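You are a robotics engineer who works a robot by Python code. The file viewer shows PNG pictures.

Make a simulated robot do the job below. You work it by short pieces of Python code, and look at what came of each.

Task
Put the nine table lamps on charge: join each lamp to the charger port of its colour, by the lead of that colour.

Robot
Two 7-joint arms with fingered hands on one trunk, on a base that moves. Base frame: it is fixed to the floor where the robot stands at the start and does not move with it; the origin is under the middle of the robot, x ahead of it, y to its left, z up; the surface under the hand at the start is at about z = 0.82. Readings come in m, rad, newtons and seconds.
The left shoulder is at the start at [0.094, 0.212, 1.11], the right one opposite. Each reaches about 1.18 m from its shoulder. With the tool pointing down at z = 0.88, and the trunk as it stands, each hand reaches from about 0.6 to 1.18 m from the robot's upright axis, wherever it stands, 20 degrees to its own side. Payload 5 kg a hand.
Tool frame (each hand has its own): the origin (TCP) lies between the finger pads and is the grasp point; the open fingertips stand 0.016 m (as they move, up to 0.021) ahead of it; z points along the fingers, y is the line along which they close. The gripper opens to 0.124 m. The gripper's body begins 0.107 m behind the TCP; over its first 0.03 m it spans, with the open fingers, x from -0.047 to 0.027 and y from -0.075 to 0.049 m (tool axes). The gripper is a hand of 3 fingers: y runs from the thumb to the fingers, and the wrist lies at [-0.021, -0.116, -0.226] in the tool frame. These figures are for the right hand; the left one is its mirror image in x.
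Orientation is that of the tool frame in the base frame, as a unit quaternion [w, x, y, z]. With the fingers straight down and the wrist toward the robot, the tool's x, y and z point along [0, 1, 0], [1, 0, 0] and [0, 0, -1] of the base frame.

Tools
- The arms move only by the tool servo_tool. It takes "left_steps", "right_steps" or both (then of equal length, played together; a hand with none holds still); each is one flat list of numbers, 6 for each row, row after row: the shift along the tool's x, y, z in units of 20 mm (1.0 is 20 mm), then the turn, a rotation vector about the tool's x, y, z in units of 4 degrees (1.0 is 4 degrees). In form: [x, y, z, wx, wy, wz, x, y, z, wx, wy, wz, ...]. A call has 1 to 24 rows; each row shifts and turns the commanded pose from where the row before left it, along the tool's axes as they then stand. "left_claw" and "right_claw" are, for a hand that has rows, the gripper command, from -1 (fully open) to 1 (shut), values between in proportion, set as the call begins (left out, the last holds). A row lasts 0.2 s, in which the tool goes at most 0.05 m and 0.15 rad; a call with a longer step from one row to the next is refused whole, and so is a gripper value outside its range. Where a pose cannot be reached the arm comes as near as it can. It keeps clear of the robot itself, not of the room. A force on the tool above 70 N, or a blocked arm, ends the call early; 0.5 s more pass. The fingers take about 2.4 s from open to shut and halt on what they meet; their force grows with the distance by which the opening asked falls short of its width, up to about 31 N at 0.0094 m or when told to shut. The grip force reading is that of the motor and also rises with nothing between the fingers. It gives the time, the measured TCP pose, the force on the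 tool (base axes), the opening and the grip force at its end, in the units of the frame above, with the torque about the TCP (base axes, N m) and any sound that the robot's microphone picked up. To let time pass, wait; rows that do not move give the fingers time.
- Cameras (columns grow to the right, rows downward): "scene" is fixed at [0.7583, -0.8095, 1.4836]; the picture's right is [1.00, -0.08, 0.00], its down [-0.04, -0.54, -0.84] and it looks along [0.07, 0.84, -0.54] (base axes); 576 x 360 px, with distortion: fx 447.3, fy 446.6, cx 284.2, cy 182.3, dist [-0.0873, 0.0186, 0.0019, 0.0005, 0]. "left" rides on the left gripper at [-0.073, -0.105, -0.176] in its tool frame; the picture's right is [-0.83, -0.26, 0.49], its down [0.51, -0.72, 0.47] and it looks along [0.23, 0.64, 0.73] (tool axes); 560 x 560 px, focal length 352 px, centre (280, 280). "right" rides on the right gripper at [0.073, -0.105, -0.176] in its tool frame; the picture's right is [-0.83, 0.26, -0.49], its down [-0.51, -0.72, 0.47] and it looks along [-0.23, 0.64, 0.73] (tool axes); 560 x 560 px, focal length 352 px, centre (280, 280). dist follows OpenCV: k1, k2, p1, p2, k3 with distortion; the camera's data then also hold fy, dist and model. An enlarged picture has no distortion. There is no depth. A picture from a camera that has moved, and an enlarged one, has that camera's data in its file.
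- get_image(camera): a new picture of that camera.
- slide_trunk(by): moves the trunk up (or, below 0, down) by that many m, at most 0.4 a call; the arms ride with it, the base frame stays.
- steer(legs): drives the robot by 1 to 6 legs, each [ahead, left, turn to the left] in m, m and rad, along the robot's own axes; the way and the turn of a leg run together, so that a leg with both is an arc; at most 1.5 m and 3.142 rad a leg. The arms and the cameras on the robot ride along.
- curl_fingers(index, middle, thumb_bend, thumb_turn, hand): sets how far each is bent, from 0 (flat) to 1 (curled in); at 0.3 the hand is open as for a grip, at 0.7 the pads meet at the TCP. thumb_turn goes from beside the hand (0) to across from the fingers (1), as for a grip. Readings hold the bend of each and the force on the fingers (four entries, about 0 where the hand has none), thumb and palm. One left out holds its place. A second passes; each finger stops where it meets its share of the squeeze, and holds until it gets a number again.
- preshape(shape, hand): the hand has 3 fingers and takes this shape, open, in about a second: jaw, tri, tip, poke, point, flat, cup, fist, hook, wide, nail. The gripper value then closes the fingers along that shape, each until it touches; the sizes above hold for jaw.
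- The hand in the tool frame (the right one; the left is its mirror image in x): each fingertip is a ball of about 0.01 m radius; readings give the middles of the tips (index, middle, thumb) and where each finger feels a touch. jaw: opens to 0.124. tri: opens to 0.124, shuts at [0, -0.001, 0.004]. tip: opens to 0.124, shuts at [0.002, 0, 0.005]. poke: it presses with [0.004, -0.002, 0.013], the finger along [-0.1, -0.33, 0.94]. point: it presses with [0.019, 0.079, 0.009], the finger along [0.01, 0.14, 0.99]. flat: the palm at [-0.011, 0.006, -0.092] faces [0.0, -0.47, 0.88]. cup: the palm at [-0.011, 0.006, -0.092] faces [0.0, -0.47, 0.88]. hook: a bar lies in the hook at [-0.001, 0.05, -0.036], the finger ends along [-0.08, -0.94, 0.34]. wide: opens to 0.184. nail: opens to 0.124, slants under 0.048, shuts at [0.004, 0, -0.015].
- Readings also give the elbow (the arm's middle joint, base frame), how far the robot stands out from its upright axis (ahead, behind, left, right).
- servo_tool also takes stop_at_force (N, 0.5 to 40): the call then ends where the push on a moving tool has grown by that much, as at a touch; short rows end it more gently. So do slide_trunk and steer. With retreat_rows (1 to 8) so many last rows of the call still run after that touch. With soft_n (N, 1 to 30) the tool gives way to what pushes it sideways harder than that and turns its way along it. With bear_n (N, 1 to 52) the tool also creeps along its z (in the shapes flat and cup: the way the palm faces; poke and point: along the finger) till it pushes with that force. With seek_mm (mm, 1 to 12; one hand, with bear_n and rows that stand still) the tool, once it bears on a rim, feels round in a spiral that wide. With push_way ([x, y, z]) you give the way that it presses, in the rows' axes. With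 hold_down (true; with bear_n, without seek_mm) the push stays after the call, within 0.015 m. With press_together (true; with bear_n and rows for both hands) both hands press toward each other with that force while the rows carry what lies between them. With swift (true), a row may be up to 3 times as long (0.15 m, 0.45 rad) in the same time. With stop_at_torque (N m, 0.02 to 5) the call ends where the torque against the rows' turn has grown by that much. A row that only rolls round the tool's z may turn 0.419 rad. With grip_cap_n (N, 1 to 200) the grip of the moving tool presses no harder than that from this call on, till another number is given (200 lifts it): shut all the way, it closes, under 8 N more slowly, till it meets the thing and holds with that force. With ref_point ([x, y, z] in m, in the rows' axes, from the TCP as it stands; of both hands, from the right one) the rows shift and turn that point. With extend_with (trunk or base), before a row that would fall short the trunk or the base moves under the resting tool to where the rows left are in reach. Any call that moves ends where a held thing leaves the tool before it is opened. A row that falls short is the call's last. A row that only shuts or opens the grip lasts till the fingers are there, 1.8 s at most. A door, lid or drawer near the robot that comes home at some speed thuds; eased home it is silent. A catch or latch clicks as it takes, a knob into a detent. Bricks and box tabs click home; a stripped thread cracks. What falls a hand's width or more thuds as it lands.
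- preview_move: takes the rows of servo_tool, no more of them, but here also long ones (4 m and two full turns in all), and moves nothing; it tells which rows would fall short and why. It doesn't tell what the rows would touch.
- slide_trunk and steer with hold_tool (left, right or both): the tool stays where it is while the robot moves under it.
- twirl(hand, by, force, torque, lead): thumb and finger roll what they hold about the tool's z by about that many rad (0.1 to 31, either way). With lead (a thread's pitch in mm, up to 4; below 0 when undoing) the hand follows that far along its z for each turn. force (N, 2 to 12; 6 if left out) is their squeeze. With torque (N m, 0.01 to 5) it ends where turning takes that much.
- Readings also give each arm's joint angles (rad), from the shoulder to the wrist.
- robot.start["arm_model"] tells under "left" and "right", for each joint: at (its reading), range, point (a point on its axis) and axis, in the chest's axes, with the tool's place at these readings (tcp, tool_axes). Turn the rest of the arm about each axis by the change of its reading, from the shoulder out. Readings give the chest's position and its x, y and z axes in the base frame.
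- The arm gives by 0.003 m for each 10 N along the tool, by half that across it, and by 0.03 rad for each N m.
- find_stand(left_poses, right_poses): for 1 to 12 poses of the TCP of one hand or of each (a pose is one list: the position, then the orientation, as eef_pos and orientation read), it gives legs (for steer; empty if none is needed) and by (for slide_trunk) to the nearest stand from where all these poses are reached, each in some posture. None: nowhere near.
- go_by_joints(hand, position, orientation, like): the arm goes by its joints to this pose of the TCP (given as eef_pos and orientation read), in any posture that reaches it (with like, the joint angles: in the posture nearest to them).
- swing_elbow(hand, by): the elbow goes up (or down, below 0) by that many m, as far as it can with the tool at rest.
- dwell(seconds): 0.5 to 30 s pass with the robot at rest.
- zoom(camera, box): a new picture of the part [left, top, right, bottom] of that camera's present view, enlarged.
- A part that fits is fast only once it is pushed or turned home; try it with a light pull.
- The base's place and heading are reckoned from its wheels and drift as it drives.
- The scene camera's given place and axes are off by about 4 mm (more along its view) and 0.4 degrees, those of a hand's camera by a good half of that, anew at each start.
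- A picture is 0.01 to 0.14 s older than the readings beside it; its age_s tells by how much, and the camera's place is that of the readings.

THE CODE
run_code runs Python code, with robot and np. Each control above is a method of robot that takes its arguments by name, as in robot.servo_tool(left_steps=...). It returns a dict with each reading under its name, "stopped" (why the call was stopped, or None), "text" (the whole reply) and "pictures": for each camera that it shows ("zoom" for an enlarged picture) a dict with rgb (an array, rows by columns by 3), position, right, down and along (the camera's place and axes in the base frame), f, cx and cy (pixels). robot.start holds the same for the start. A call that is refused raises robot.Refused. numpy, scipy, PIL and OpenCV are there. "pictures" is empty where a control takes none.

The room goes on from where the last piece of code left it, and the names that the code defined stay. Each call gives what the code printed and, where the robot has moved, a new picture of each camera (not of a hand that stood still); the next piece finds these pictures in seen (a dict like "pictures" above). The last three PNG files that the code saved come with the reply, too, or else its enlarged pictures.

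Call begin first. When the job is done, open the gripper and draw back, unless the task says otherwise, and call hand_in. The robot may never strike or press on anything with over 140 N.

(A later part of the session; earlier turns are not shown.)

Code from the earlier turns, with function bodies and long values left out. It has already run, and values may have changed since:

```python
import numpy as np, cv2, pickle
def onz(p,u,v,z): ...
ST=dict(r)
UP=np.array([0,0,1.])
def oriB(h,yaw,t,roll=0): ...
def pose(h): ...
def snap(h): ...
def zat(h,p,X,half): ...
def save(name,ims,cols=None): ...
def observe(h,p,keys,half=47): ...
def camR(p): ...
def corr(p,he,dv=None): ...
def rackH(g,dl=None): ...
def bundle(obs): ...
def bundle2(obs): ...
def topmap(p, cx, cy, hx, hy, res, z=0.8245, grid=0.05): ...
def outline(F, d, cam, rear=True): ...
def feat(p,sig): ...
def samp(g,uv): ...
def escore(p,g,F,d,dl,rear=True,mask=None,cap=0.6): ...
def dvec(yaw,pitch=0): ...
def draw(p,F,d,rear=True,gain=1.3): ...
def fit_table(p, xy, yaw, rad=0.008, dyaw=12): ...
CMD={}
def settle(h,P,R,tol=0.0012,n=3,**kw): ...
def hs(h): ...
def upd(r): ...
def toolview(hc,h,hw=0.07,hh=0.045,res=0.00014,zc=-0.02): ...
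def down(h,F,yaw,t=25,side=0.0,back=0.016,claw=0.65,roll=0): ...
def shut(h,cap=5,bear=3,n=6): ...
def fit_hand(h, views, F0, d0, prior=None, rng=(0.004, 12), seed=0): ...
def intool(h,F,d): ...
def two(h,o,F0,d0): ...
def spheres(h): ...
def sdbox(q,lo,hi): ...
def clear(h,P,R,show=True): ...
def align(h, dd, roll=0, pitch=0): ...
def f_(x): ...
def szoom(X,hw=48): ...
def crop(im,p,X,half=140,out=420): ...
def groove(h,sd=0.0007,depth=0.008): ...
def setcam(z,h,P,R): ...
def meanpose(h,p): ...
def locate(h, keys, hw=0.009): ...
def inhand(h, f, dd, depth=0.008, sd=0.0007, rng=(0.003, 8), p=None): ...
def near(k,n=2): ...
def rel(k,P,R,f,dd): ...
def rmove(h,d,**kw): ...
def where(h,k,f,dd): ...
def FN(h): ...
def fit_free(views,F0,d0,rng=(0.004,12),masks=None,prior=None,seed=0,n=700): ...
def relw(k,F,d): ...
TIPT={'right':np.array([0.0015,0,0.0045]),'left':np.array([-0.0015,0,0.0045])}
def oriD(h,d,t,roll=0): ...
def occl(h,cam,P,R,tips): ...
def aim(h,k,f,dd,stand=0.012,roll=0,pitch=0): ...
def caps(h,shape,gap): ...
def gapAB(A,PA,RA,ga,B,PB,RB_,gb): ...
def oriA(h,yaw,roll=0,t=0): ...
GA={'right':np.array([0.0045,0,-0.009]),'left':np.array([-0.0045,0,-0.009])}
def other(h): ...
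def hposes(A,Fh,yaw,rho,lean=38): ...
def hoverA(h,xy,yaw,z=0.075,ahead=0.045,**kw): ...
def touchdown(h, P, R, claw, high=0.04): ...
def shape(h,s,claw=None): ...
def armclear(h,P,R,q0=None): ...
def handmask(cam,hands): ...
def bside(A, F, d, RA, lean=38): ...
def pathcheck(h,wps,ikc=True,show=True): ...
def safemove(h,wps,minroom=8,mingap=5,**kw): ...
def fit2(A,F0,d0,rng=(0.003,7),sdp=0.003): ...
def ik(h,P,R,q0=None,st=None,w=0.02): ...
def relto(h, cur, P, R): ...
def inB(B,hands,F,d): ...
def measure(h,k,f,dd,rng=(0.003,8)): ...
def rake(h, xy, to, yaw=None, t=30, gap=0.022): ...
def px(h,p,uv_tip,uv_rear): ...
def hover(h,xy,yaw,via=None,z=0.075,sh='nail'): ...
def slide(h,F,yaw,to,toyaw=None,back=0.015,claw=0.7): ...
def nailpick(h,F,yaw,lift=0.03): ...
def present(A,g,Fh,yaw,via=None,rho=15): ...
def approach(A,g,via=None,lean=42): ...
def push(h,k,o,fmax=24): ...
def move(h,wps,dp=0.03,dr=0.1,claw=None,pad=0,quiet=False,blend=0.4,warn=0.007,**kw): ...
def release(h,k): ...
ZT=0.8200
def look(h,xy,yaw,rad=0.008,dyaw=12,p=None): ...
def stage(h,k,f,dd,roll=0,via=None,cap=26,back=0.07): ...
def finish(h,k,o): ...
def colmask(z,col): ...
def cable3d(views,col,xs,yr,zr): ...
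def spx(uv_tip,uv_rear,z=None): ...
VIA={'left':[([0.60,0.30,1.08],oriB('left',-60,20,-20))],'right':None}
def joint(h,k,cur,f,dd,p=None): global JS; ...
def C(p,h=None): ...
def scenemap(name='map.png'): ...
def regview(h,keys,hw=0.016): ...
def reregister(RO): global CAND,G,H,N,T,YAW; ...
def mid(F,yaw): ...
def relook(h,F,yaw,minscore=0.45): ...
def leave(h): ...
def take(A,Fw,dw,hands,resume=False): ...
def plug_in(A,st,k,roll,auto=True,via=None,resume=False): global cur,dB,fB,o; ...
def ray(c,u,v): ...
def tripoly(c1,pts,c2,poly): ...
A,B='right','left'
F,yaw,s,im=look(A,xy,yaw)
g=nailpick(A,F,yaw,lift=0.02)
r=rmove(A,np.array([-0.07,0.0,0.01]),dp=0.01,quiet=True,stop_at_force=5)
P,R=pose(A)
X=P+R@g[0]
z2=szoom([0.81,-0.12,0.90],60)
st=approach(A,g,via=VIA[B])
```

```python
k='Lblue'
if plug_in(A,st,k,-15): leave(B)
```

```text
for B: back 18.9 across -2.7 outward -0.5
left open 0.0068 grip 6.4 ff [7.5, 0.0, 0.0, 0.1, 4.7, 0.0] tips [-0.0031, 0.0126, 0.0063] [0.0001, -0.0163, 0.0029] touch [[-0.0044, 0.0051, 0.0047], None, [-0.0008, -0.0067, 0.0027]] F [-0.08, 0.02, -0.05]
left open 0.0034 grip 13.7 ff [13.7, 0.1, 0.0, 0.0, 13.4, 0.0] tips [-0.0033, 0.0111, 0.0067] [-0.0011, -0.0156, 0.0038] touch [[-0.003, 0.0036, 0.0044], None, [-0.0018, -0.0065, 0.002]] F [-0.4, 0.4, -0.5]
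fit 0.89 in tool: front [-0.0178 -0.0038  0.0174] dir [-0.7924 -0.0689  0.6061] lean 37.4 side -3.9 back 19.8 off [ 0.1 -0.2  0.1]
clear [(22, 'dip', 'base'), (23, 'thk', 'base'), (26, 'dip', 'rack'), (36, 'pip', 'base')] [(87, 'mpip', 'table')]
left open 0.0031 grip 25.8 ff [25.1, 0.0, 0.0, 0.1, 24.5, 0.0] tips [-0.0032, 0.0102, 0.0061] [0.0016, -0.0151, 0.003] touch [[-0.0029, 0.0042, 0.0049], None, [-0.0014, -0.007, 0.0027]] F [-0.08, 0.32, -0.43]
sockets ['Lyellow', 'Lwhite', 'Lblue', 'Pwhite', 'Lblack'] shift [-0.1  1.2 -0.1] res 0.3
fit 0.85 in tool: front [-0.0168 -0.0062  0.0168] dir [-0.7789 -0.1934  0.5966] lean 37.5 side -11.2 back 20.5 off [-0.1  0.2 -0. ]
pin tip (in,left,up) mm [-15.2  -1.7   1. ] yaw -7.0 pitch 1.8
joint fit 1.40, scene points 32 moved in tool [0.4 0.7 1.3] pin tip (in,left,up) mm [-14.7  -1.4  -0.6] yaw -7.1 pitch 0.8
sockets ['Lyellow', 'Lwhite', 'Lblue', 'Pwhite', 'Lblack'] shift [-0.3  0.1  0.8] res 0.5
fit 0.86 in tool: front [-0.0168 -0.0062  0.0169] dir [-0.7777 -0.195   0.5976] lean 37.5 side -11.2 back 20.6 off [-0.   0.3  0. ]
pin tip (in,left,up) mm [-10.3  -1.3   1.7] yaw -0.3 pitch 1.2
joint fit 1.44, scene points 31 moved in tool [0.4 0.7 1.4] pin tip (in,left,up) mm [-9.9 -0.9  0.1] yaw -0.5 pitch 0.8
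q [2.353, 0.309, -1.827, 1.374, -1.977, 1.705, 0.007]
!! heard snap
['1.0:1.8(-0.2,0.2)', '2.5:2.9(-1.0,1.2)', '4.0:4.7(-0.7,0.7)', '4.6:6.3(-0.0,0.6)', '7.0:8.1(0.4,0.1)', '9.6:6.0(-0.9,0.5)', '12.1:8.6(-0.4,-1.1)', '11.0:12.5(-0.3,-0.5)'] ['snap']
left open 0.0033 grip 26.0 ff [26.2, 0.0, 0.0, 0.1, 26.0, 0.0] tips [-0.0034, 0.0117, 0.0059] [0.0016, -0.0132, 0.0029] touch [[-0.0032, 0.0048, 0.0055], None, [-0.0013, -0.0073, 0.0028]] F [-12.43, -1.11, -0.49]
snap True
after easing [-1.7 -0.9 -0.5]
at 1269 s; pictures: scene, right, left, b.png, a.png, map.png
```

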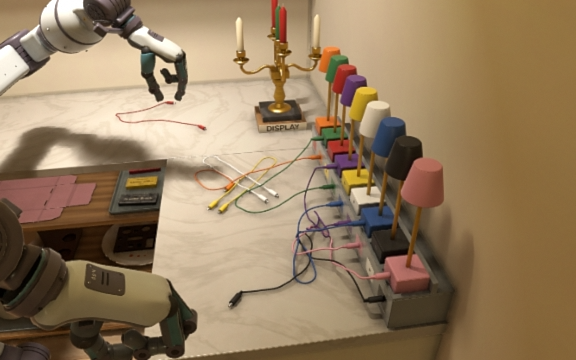

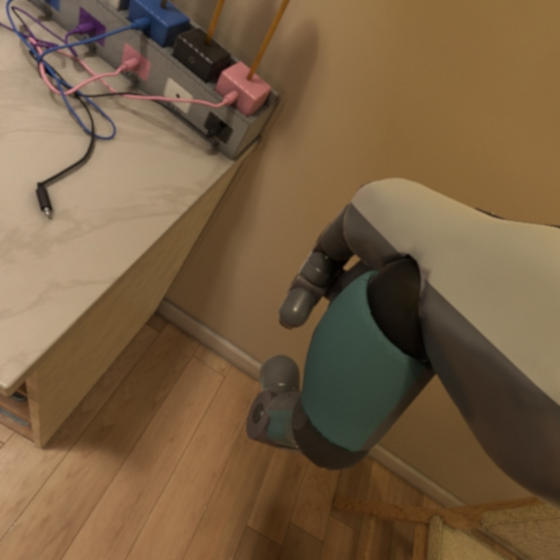

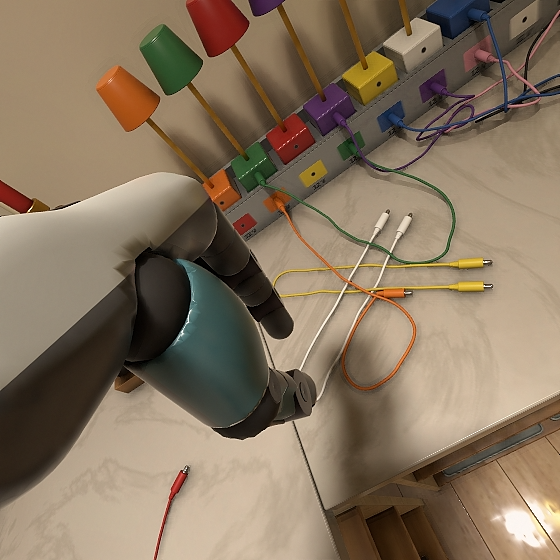

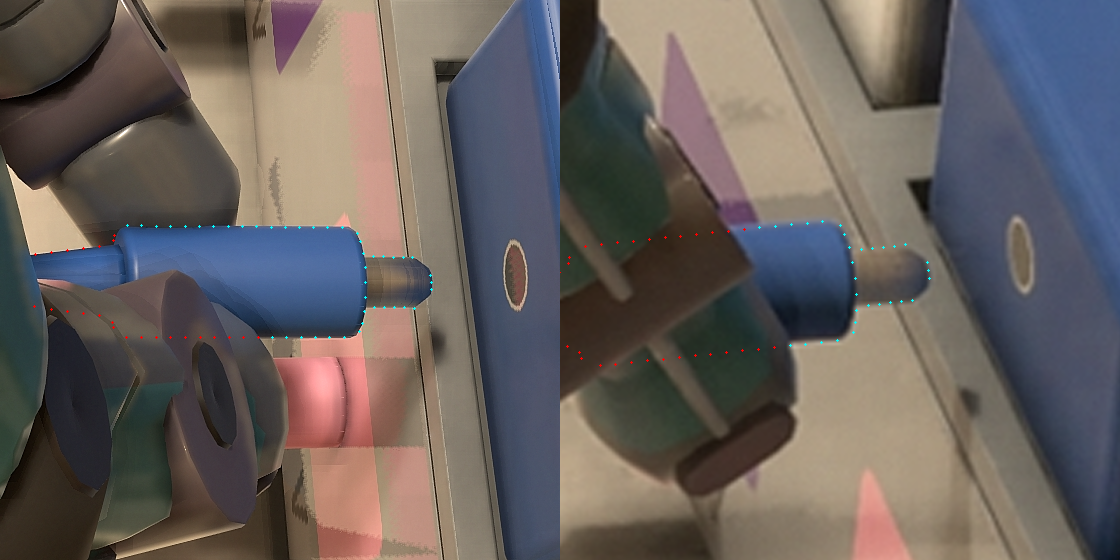

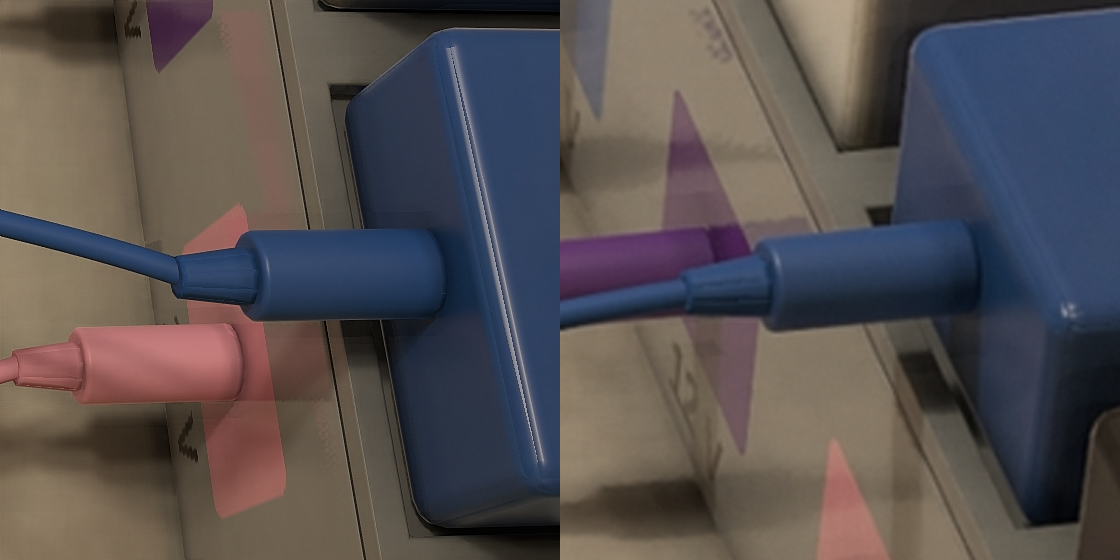

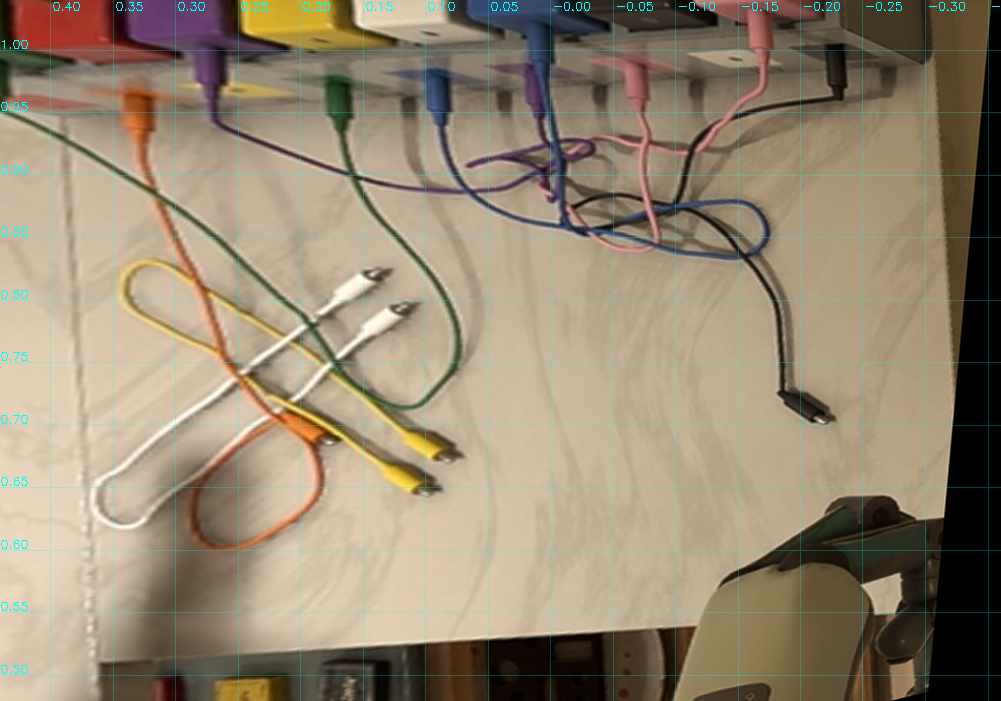

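```python
h='left'
safemove(h,[([0.62,0.24,0.97],oriB(h,-70,5))],quiet=True,pad=3); print(ST['left_joint angles'])
p=snap(h); cur=meanpose(h,p); pc=setcam(p,h,*cur); z=setcam(zat(h,pc,[0.74,0.22,0.83],130),h,*cur); z2=szoom([0.72,0.25,0.83],56)
save('a.png',[z['rgb']]); save('b.png',cv2.resize(z2['rgb'],None,fx=1.6,fy=1.6,interpolation=cv2.INTER_CUBIC))
```

```text
[2.445, 1.522, -1.634, 2.265, -1.976, 1.354, -1.988]
at 1271 s; pictures: scene, left, a.png, b.png
```

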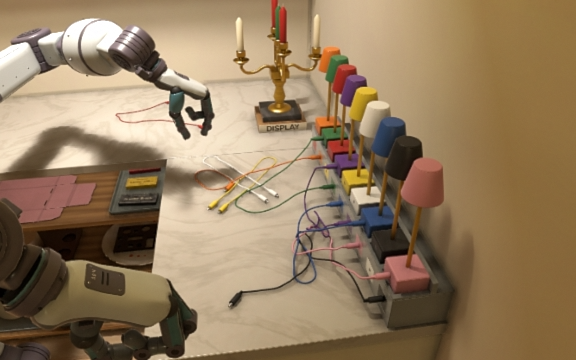

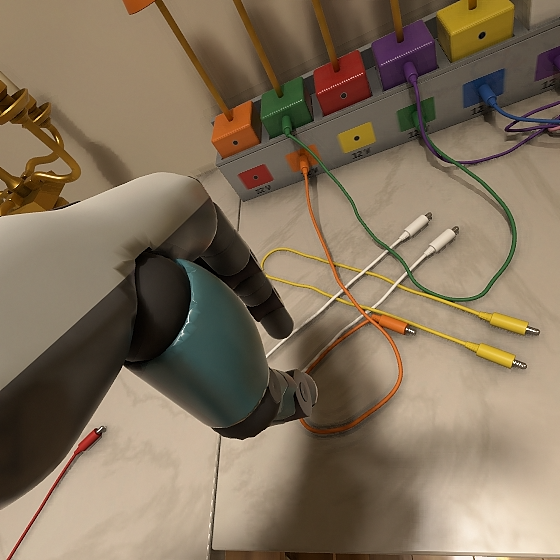

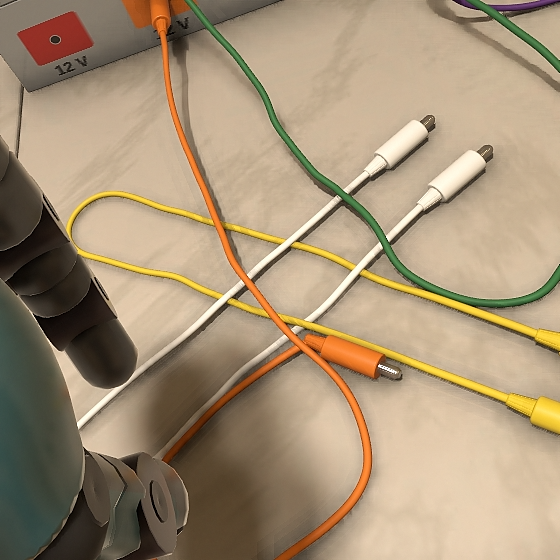

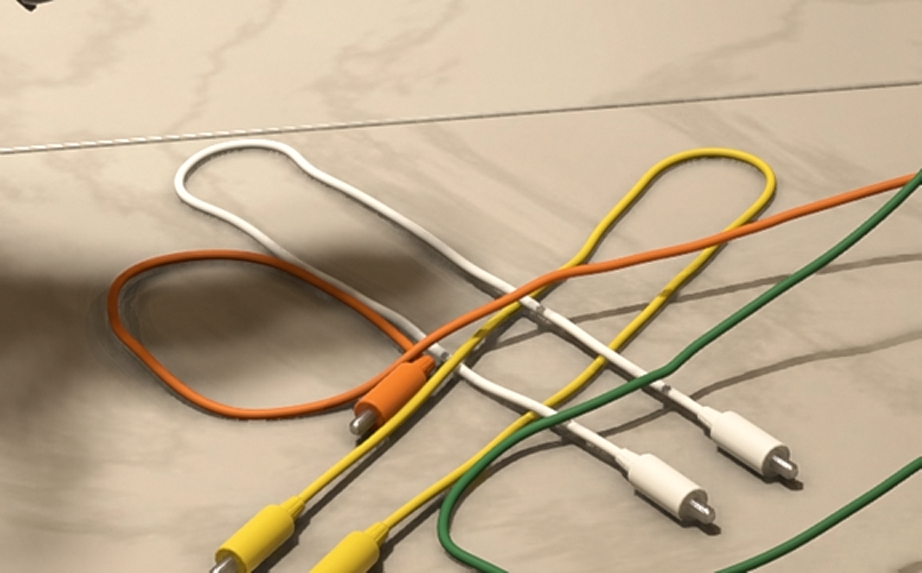

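```python
safemove(h,[([0.60,0.385,0.93],oriB(h,-50,5))],quiet=True,pad=3,claw=1.0,grip_cap_n=4); print(ST['left_joint angles'])
p=snap(h); cur=meanpose(h,p); pc=setcam(p,h,*cur); z=setcam(zat(h,pc,[0.64,0.33,0.822],90),h,*cur)
save('a.png',[z['rgb']]); hs(h)
```

```text
[2.328, 1.679, -1.604, 2.155, -2.091, 1.356, -1.908]
left open 0.0 grip 4.2 ff [0.1, 0.0, 0.0, 0.0, 0.1, 0.0] tips [-0.0035, 0.0085, 0.006] [0.0005, -0.0067, 0.0044] touch None F [0.05, 0.29, -0.16]
at 1273 s; pictures: scene, left, a.png
```

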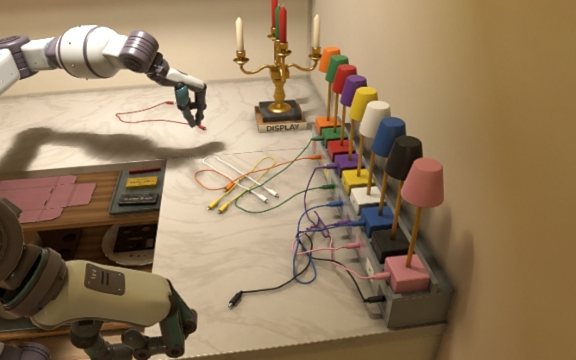

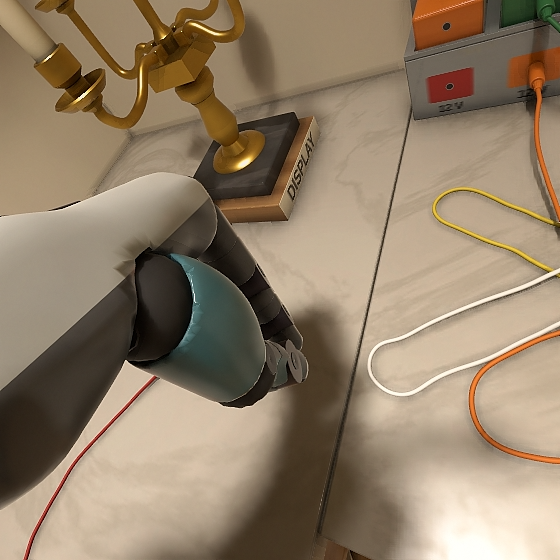

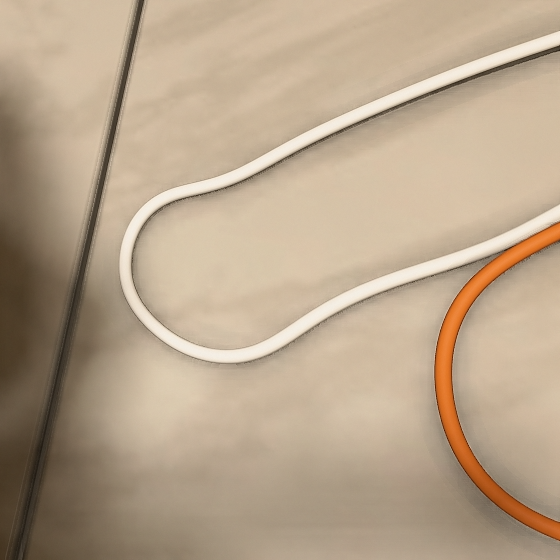

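```python
U=np.array([onz(z,u,v,ZT+0.002)[:2] for u,v in [(400,97),(300,143),(220,183),(160,198),(126,262),(165,333),(230,356),(290,332),(350,297),(450,260)]]); print(U)
c0=onz(z,222,268,ZT+0.002); print(c0)
R=oriB(h,-50,8); c=R@TIPT[h]; P=np.r_[c0[:2]-c[:2],ZT+0.0175]
r=touchdown(h,P,R,1.0); hs(h); print(pose(h)[0])
z=zat(h,snap(h),c0,70); z2=szoom(c0,30); save('a.png',[z['rgb'],crop(z2['rgb'],z2,c0,170,560)])
```

```text
[[0.695  0.3105]
 [0.6775 0.3321]
 [0.6622 0.3498]
 [0.6547 0.3643]
 [0.6351 0.3688]
 [0.6192 0.3544]
 [0.6179 0.3378]
 [0.6274 0.3254]
 [0.6394 0.3137]
 [0.6537 0.2939]]
[0.6393 0.3443 0.822 ]
down: off plan [-0.8  1.  -0.7] touch None
left open 0.0 grip 3.8 ff [0.0, 0.0, 0.1, 0.0, 0.0, 0.0] tips [-0.0035, 0.0085, 0.006] [0.0005, -0.0067, 0.0044] touch None F [-0.5, -0.8, 0.1]
[0.6372 0.3469 0.8368]
at 1280 s; pictures: scene, left, a.png
```

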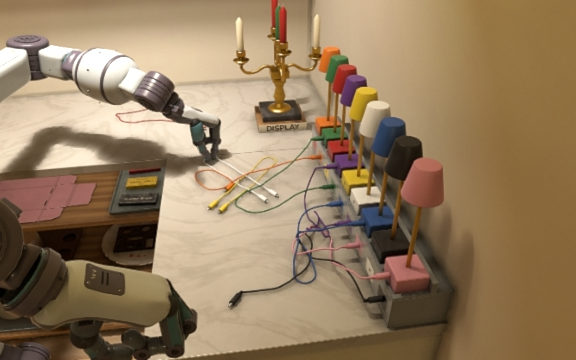

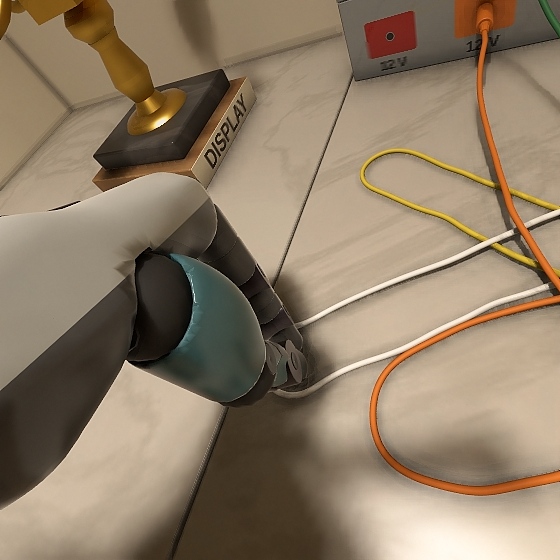

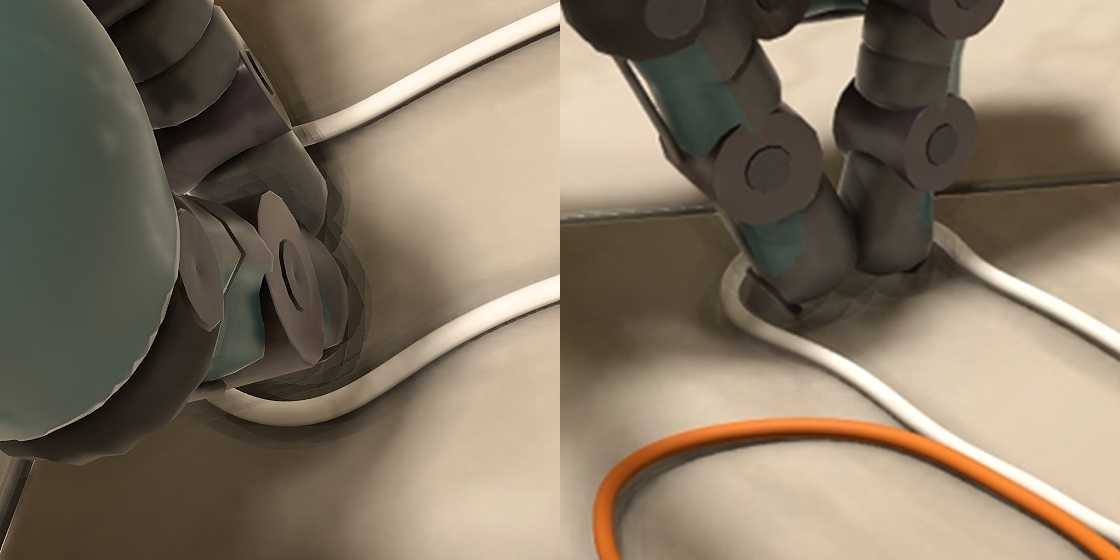

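```python
u=dvec(130); R=pose(h)[1]; pw=[float(x) for x in R.T@(-UP)]
r=upd(robot.servo_tool(left_steps=[0]*6*4,bear_n=1.5,push_way=pw)); CMD[h]=pose(h); print(pose(h)[0]); hs(h)
r=rmove(h,u*0.10,dp=0.005,bear_n=1.5,push_way=pw); hs(h)
z2=szoom([0.68,0.3,0.83],60); save('a.png',cv2.resize(z2['rgb'],None,fx=1.6,fy=1.6,interpolation=cv2.INTER_CUBIC))
```

```text
[0.6371 0.3468 0.8366]
left open 0.0 grip 4.2 ff [0.1, 0.0, 0.0, 0.0, 0.0, 0.0] tips [-0.0029, 0.0087, 0.0048] [0.0005, -0.0067, 0.0044] touch None F [-0.11, -0.08, 1.33]
left at [0.5751 0.4242 0.8365] err [ 2.3  0.8 -0.1] rot [0. 0. 0.] F [0.4, -0.6, 2.0] stop  q [ 2.12  1.78 -1.64  2.14 -2.2   1.06 -1.86] elb [0.03 0.51 1.11]
left open 0.0 grip 4.4 ff [0.0, 0.0, 0.0, 0.0, 0.0, 0.0] tips [-0.0029, 0.0087, 0.0048] [0.0005, -0.0067, 0.0044] touch None F [0.4, -0.6, 2.0]
at 1286 s; pictures: scene, left, a.png
```

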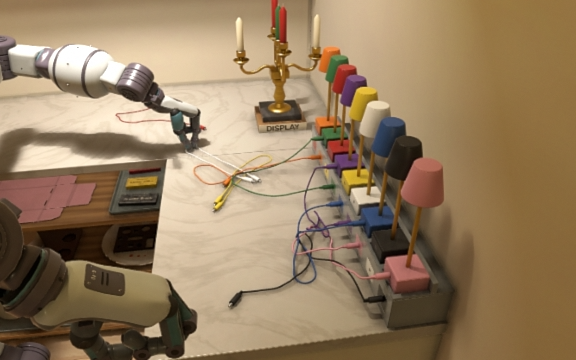

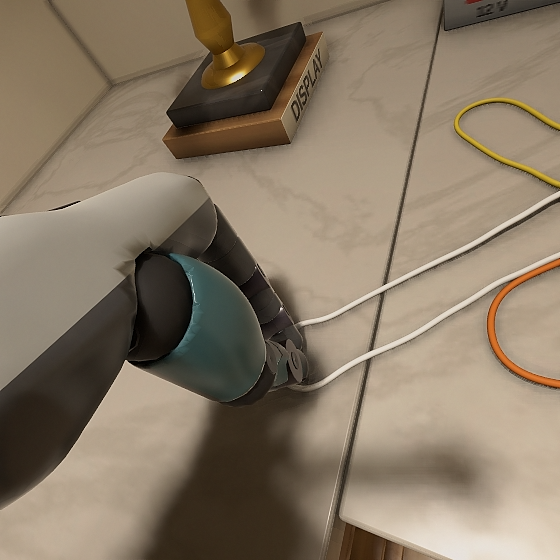

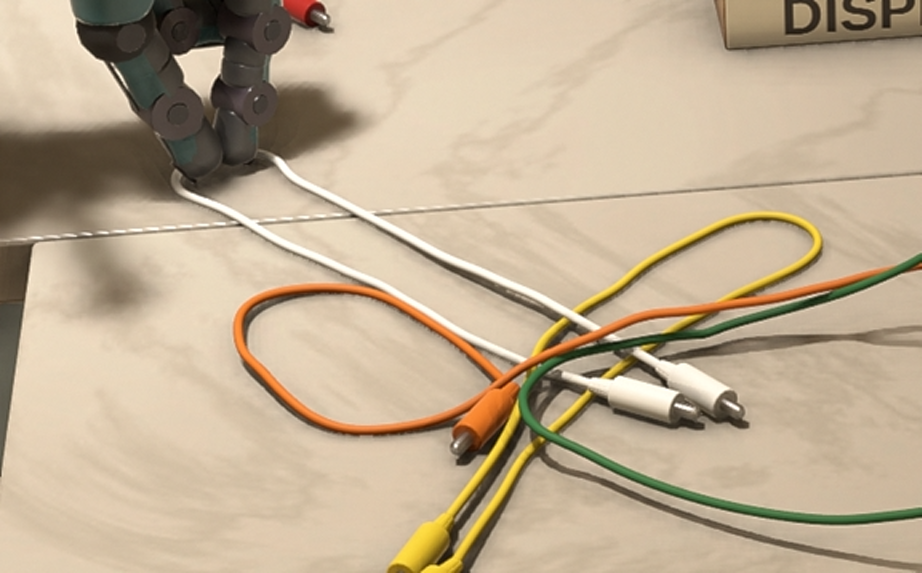

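```python
u=dvec(135)
r=rmove(h,u*0.07,dp=0.004,bear_n=1.5,push_way=pw); hs(h)
z2=szoom([0.68,0.3,0.83],60); save('a.png',cv2.resize(z2['rgb'],None,fx=1.6,fy=1.6,interpolation=cv2.INTER_CUBIC))
```

```text
left at [0.5246 0.4718 0.8362] err [-1.  -1.9 -0.3] rot [ 0.  -0.5 -0.1] F [0.0, -1.8, 3.2] stop  q [ 2.08  1.92 -1.62  2.13 -2.14  0.96 -1.98] elb [-0.03  0.5   1.12]
left open 0.0 grip 4.1 ff [0.0, 0.1, 0.0, 0.0, 0.0, 0.0] tips [-0.0029, 0.0087, 0.0048] [-0.0016, -0.0072, 0.0044] touch None F [0.0, -1.8, 3.2]
at 1290 s; pictures: scene, left, a.png
```

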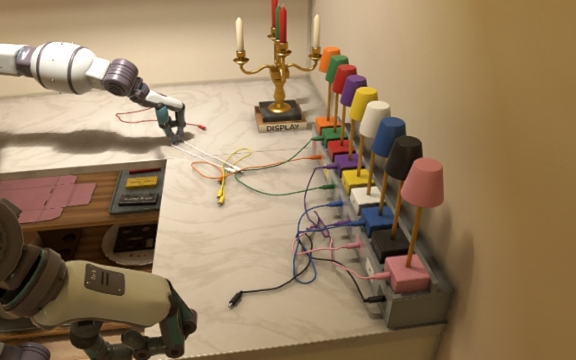

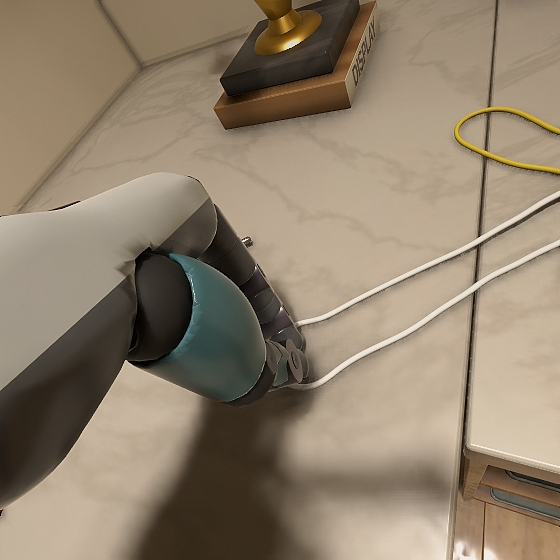

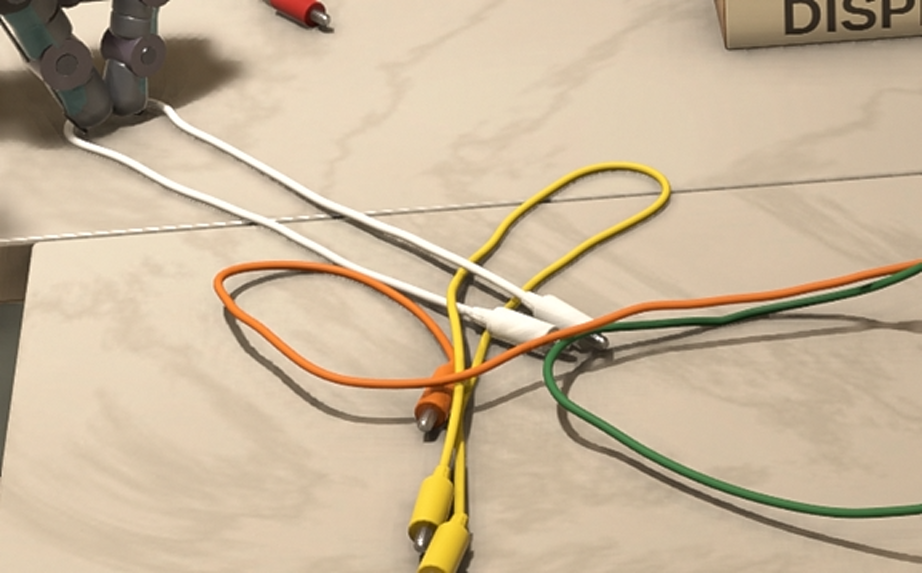

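```python
u=dvec(145)
r=rmove(h,u*0.08,dp=0.005,bear_n=1.5,push_way=pw); hs(h)
z2=szoom([0.62,0.33,0.83],64); save('a.png',cv2.resize(z2['rgb'],None,fx=1.6,fy=1.6,interpolation=cv2.INTER_CUBIC))
```

```text
left at [0.4585 0.5184 0.8352] err [-0.6  0.7 -1. ] rot [-0.2 -0.1  0.1] F [0.9, -0.7, 2.1] stop  q [ 2.02  2.07 -1.61  2.12 -2.06  0.84 -2.13] elb [-0.1   0.47  1.14]
left open 0.0 grip 3.9 ff [0.1, 0.0, 0.1, 0.0, 0.0, 0.0] tips [-0.0029, 0.0087, 0.0048] [0.0003, -0.0064, 0.0036] touch None F [0.9, -0.7, 2.1]
at 1294 s; pictures: scene, left, a.png
```

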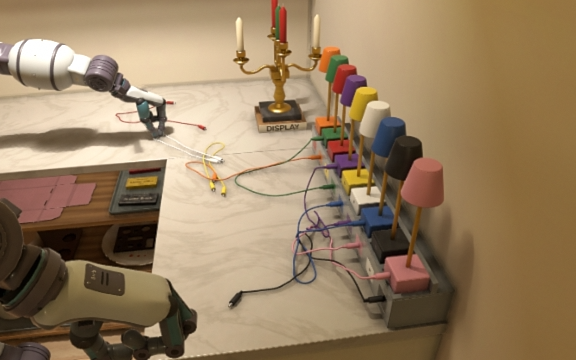

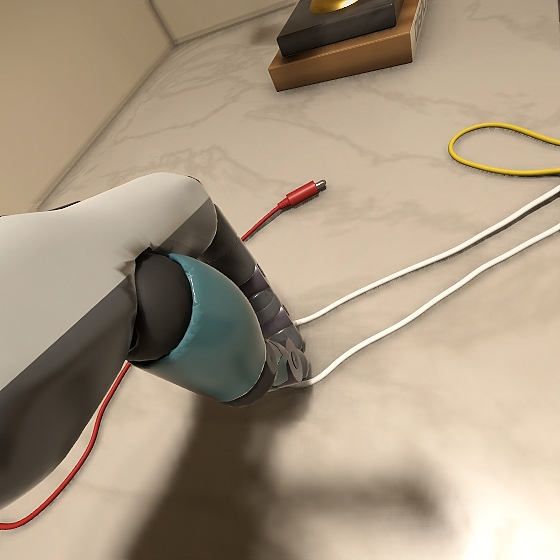

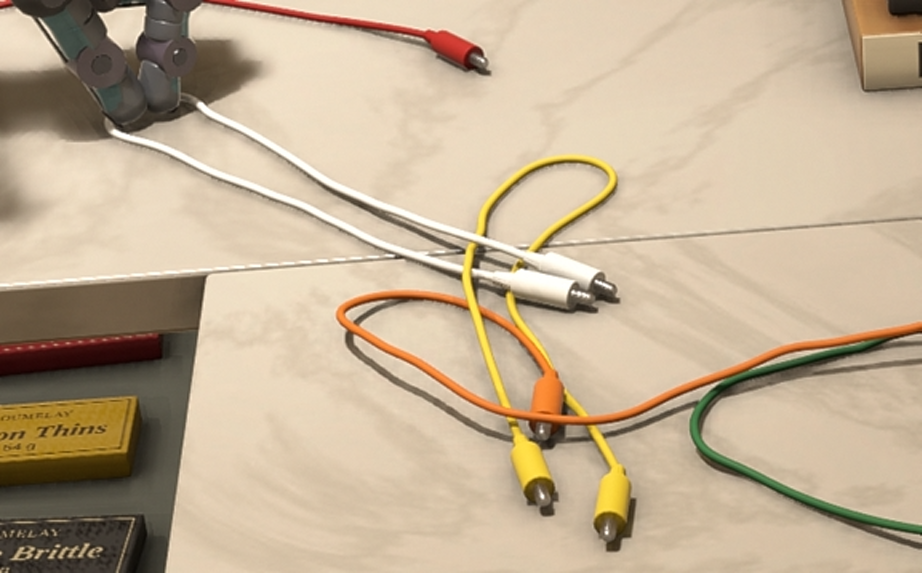

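```python
r=rmove(h,-u*0.008+UP*0.003,dp=0.004,quiet=True); r=rmove(h,UP*0.06,dp=0.012,quiet=True)
safemove(h,[([0.585,0.40,0.92],oriB(h,-45,8))],quiet=True,pad=3)
p=snap(h); cur=meanpose(h,p); pc=setcam(p,h,*cur); z=setcam(zat(h,pc,[0.635,0.32,0.826],90),h,*cur)
save('a.png',[z['rgb']])
z2=szoom([0.63,0.31,0.83],40); save('map.png',topmap(z2,0.63,0.31,0.14,0.14,0.0004))
```

```text
at 1298 s; pictures: scene, left, a.png, map.png
```

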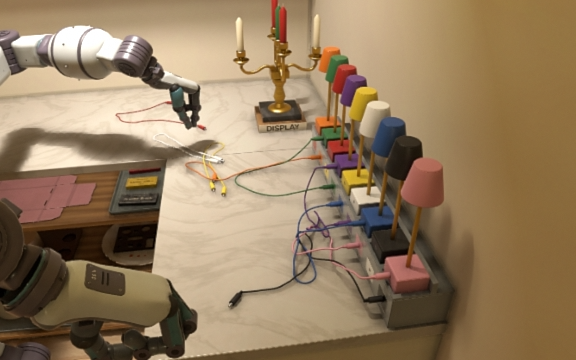

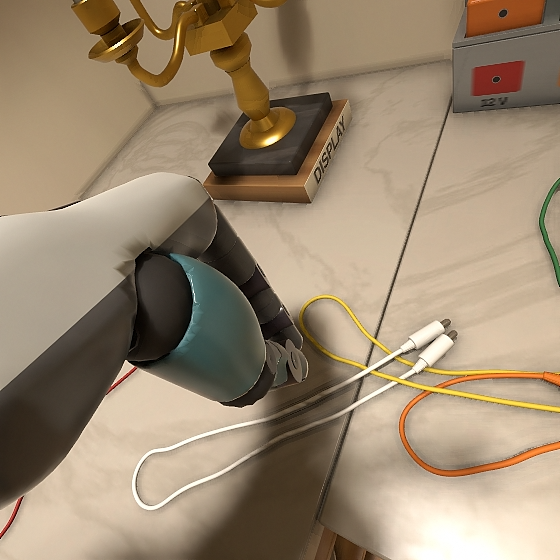

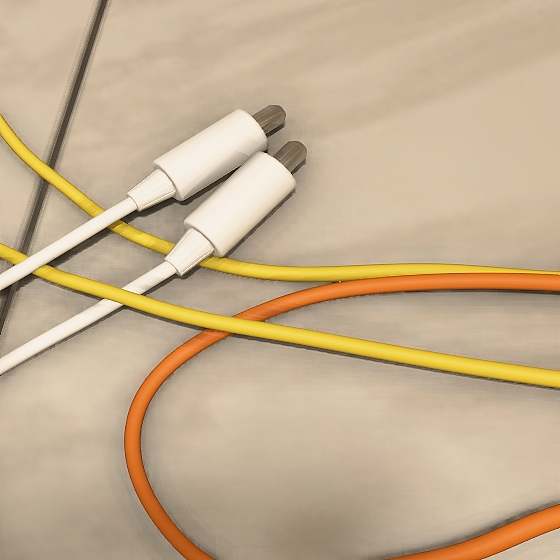

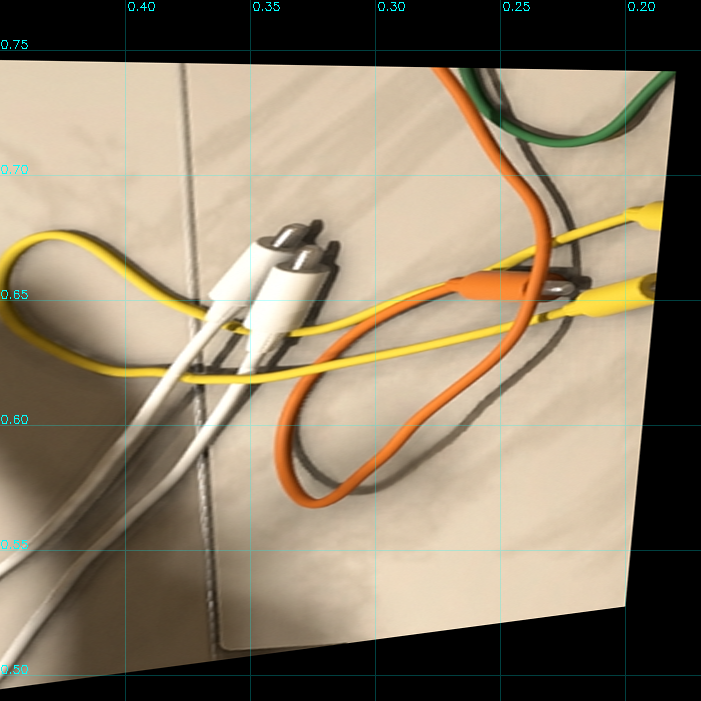

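```python
X=np.array([0.58,0.405,0.826])
z=setcam(zat(h,pc,X,75),h,*cur); z2=szoom(X,30); save('a.png',z['rgb']); save('b.png',z2['rgb'])
```

```text
at 1298 s; pictures: a.png, b.png
```

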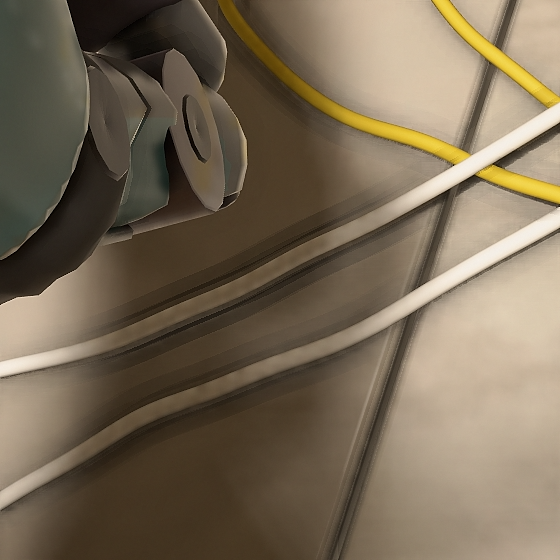

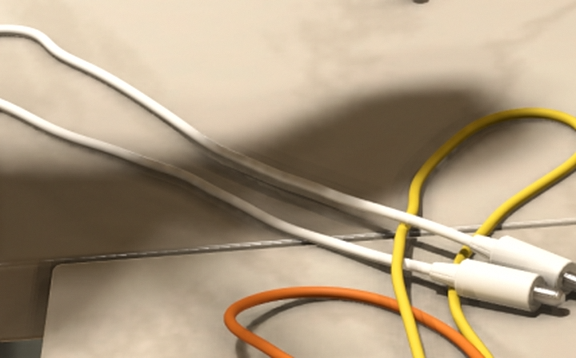

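```python
w1=tripoly(z,[(20,366),(100,347),(200,304),(300,256),(400,206),(470,167)],z2,[(0,30),(35,35),(60,53),(100,73),(150,105),(200,139),(250,165),(300,184),(350,201),(410,220),(470,240)]); print(w1)
w2=tripoly(z,[(20,488),(100,441),(200,393),(300,356),(400,309),(500,251)],z2,[(0,104),(50,126),(100,145),(150,163),(200,183),(250,210),(300,232),(350,249),(400,263)]); print(w2)
```

```text
[[0.5396 0.4545 0.8232 0.1706]
 [0.551  0.4375 0.8248 0.3353]
 [0.5685 0.4202 0.8242 0.1981]
 [0.5863 0.4028 0.826  0.2243]
 [0.6038 0.386  0.828  0.3636]
 [0.6166 0.3748 0.8292 0.3312]]
[[0.5183 0.4415 0.8224 0.1627]
 [0.5343 0.4293 0.822  0.374 ]
 [0.5522 0.4126 0.8224 0.1291]
 [0.5679 0.3955 0.8224 0.1664]
 [0.5849 0.3796 0.8224 0.2164]
 [0.6037 0.3647 0.823  0.3241]]
at 1298 s; pictures: none, as the robot has not moved
```

```python
X=np.array([0.601,0.3887,0.8277]); R=oriA(h,136); print(GA)
shape(h,'nail'); upd(robot.servo_tool(left_steps=[0]*12,left_claw=0.84)); hs(h)
tp=np.array(ST['left_fingertips']); c=(tp[0]+tp[2])/2; print(c)
P=X-R@np.array([c[0],c[1],0]); P[2]=ZT-0.0045
safemove(h,[(P+UP*0.06,R)],quiet=True,pad=1)
r=touchdown(h,P,R,0.84); hs(h)
z=zat(h,snap(h),X,45); z2=szoom(X,24); save('a.png',[z['rgb'],crop(z2['rgb'],z2,X,170,560)])
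```

```text
{'right': array([ 0.0045,  0.    , -0.009 ]), 'left': array([-0.0045,  0.    , -0.009 ])}
left open 0.0104 grip 0.2 ff [0.0, 0.0, 0.0, 0.1, 0.1, 0.0] tips [-0.0059, 0.0148, -0.0143] [-0.0028, -0.0159, -0.0162] touch None F [0.0, -0.02, 0.14]
[-0.0043 -0.0006 -0.0152]
down: off plan [-0.5 -0.7  1.7] touch None
left open 0.0092 grip 0.1 ff [0.1, 0.1, 0.0, 0.0, 0.0, 0.0] tips [-0.0059, 0.0148, -0.0143] [-0.003, -0.0158, -0.0162] touch None F [-0.2, -0.6, 1.5]
at 1311 s; pictures: scene, left, a.png
```

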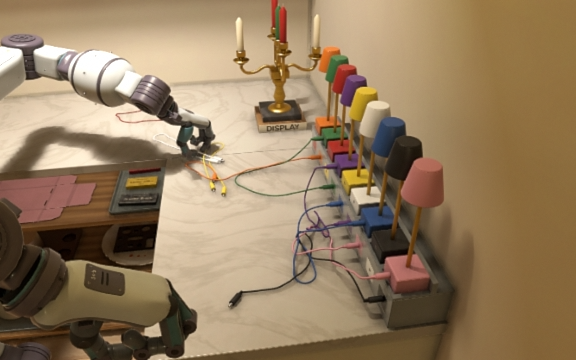

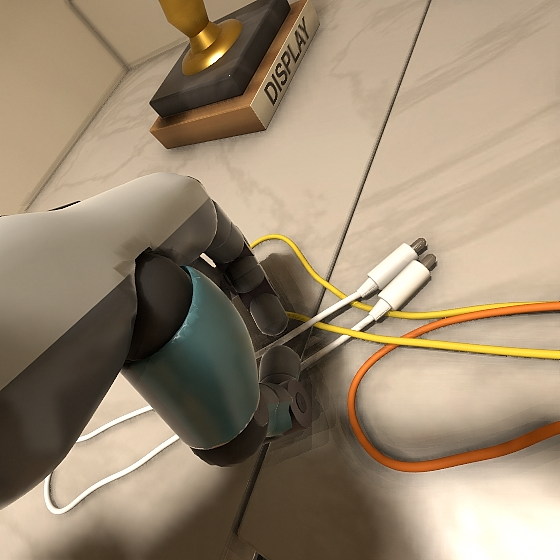

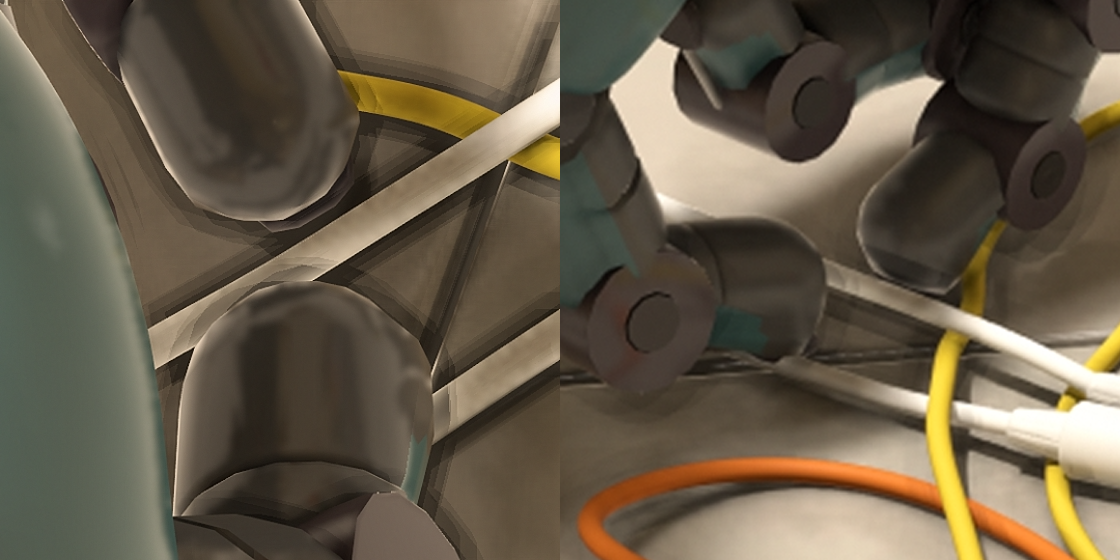

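```python
r=shut(h,cap=8,bear=1.5,n=3)
r=rmove(h,UP*0.03,dp=0.005,quiet=True,pad=1,stop_at_force=3,claw=1.0,grip_cap_n=12); hs(h)
z=zat(h,snap(h),X+UP*0.03,70); z2=szoom(X+UP*0.02,30); save('a.png',[z['rgb'],crop(z2['rgb'],z2,X+UP*0.02,170,560)])
```

```text
None [0.5976 0.3919 0.8171]
left open 0.0 grip 7.6 ff [0.1, 0.0, 0.0, 0.0, 0.1, 0.1] tips [-0.0072, 0.0062, -0.0139] [-0.0029, -0.0098, -0.016] touch None F [-0.17, -0.88, 1.39]
left open 0.0 grip 12.0 ff [0.0, 0.0, 0.1, 0.1, 0.0, 0.1] tips [-0.0066, 0.0041, -0.0155] [-0.0028, -0.0093, -0.017] touch None F [0.3, 0.2, 0.1]
at 1314 s; pictures: scene, left, a.png
```

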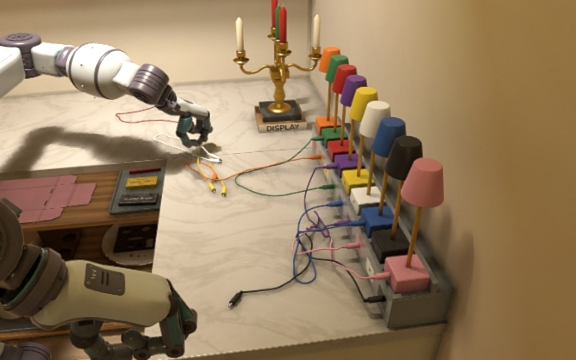

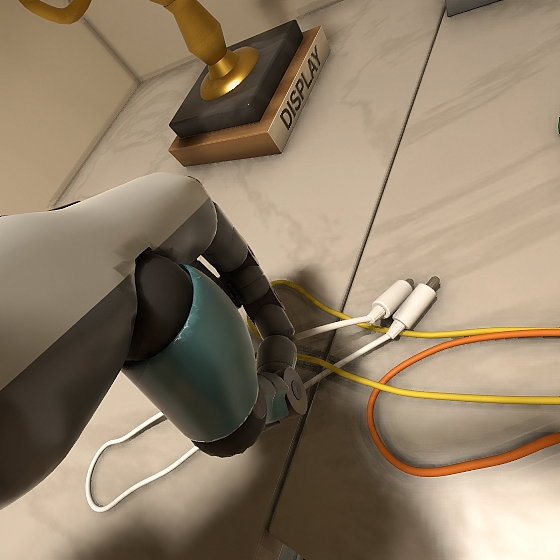

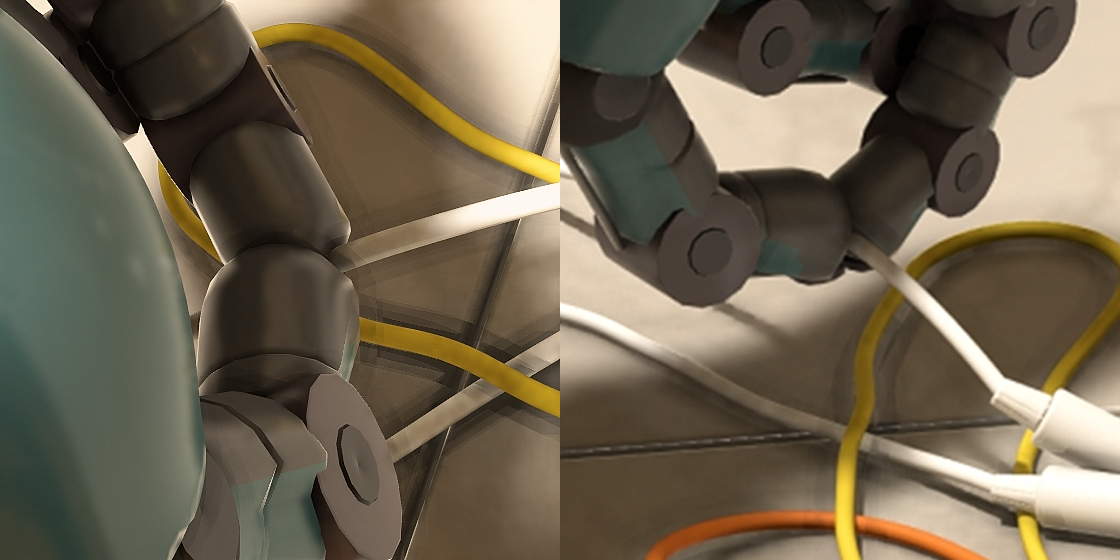

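```python
r=safemove(h,[([0.585,0.405,0.95],oriA(h,134)),([0.57,0.40,1.15],oriA(h,130,-15))],dp=0.005,stop_at_force=3,quiet=True,pad=3); hs(h)
z2=szoom([0.58,0.38,0.96],90); save('a.png',cv2.resize(z2['rgb'],None,fx=1.6,fy=1.6,interpolation=cv2.INTER_CUBIC))
```

```text
left open 0.0 grip 12.0 ff [0.1, 0.1, 0.1, 0.0, 0.0, 0.0] tips [-0.0066, 0.0041, -0.0155] [-0.0028, -0.0093, -0.017] touch None F [-0.09, 0.13, 0.24]
at 1329 s; pictures: scene, left, a.png
```

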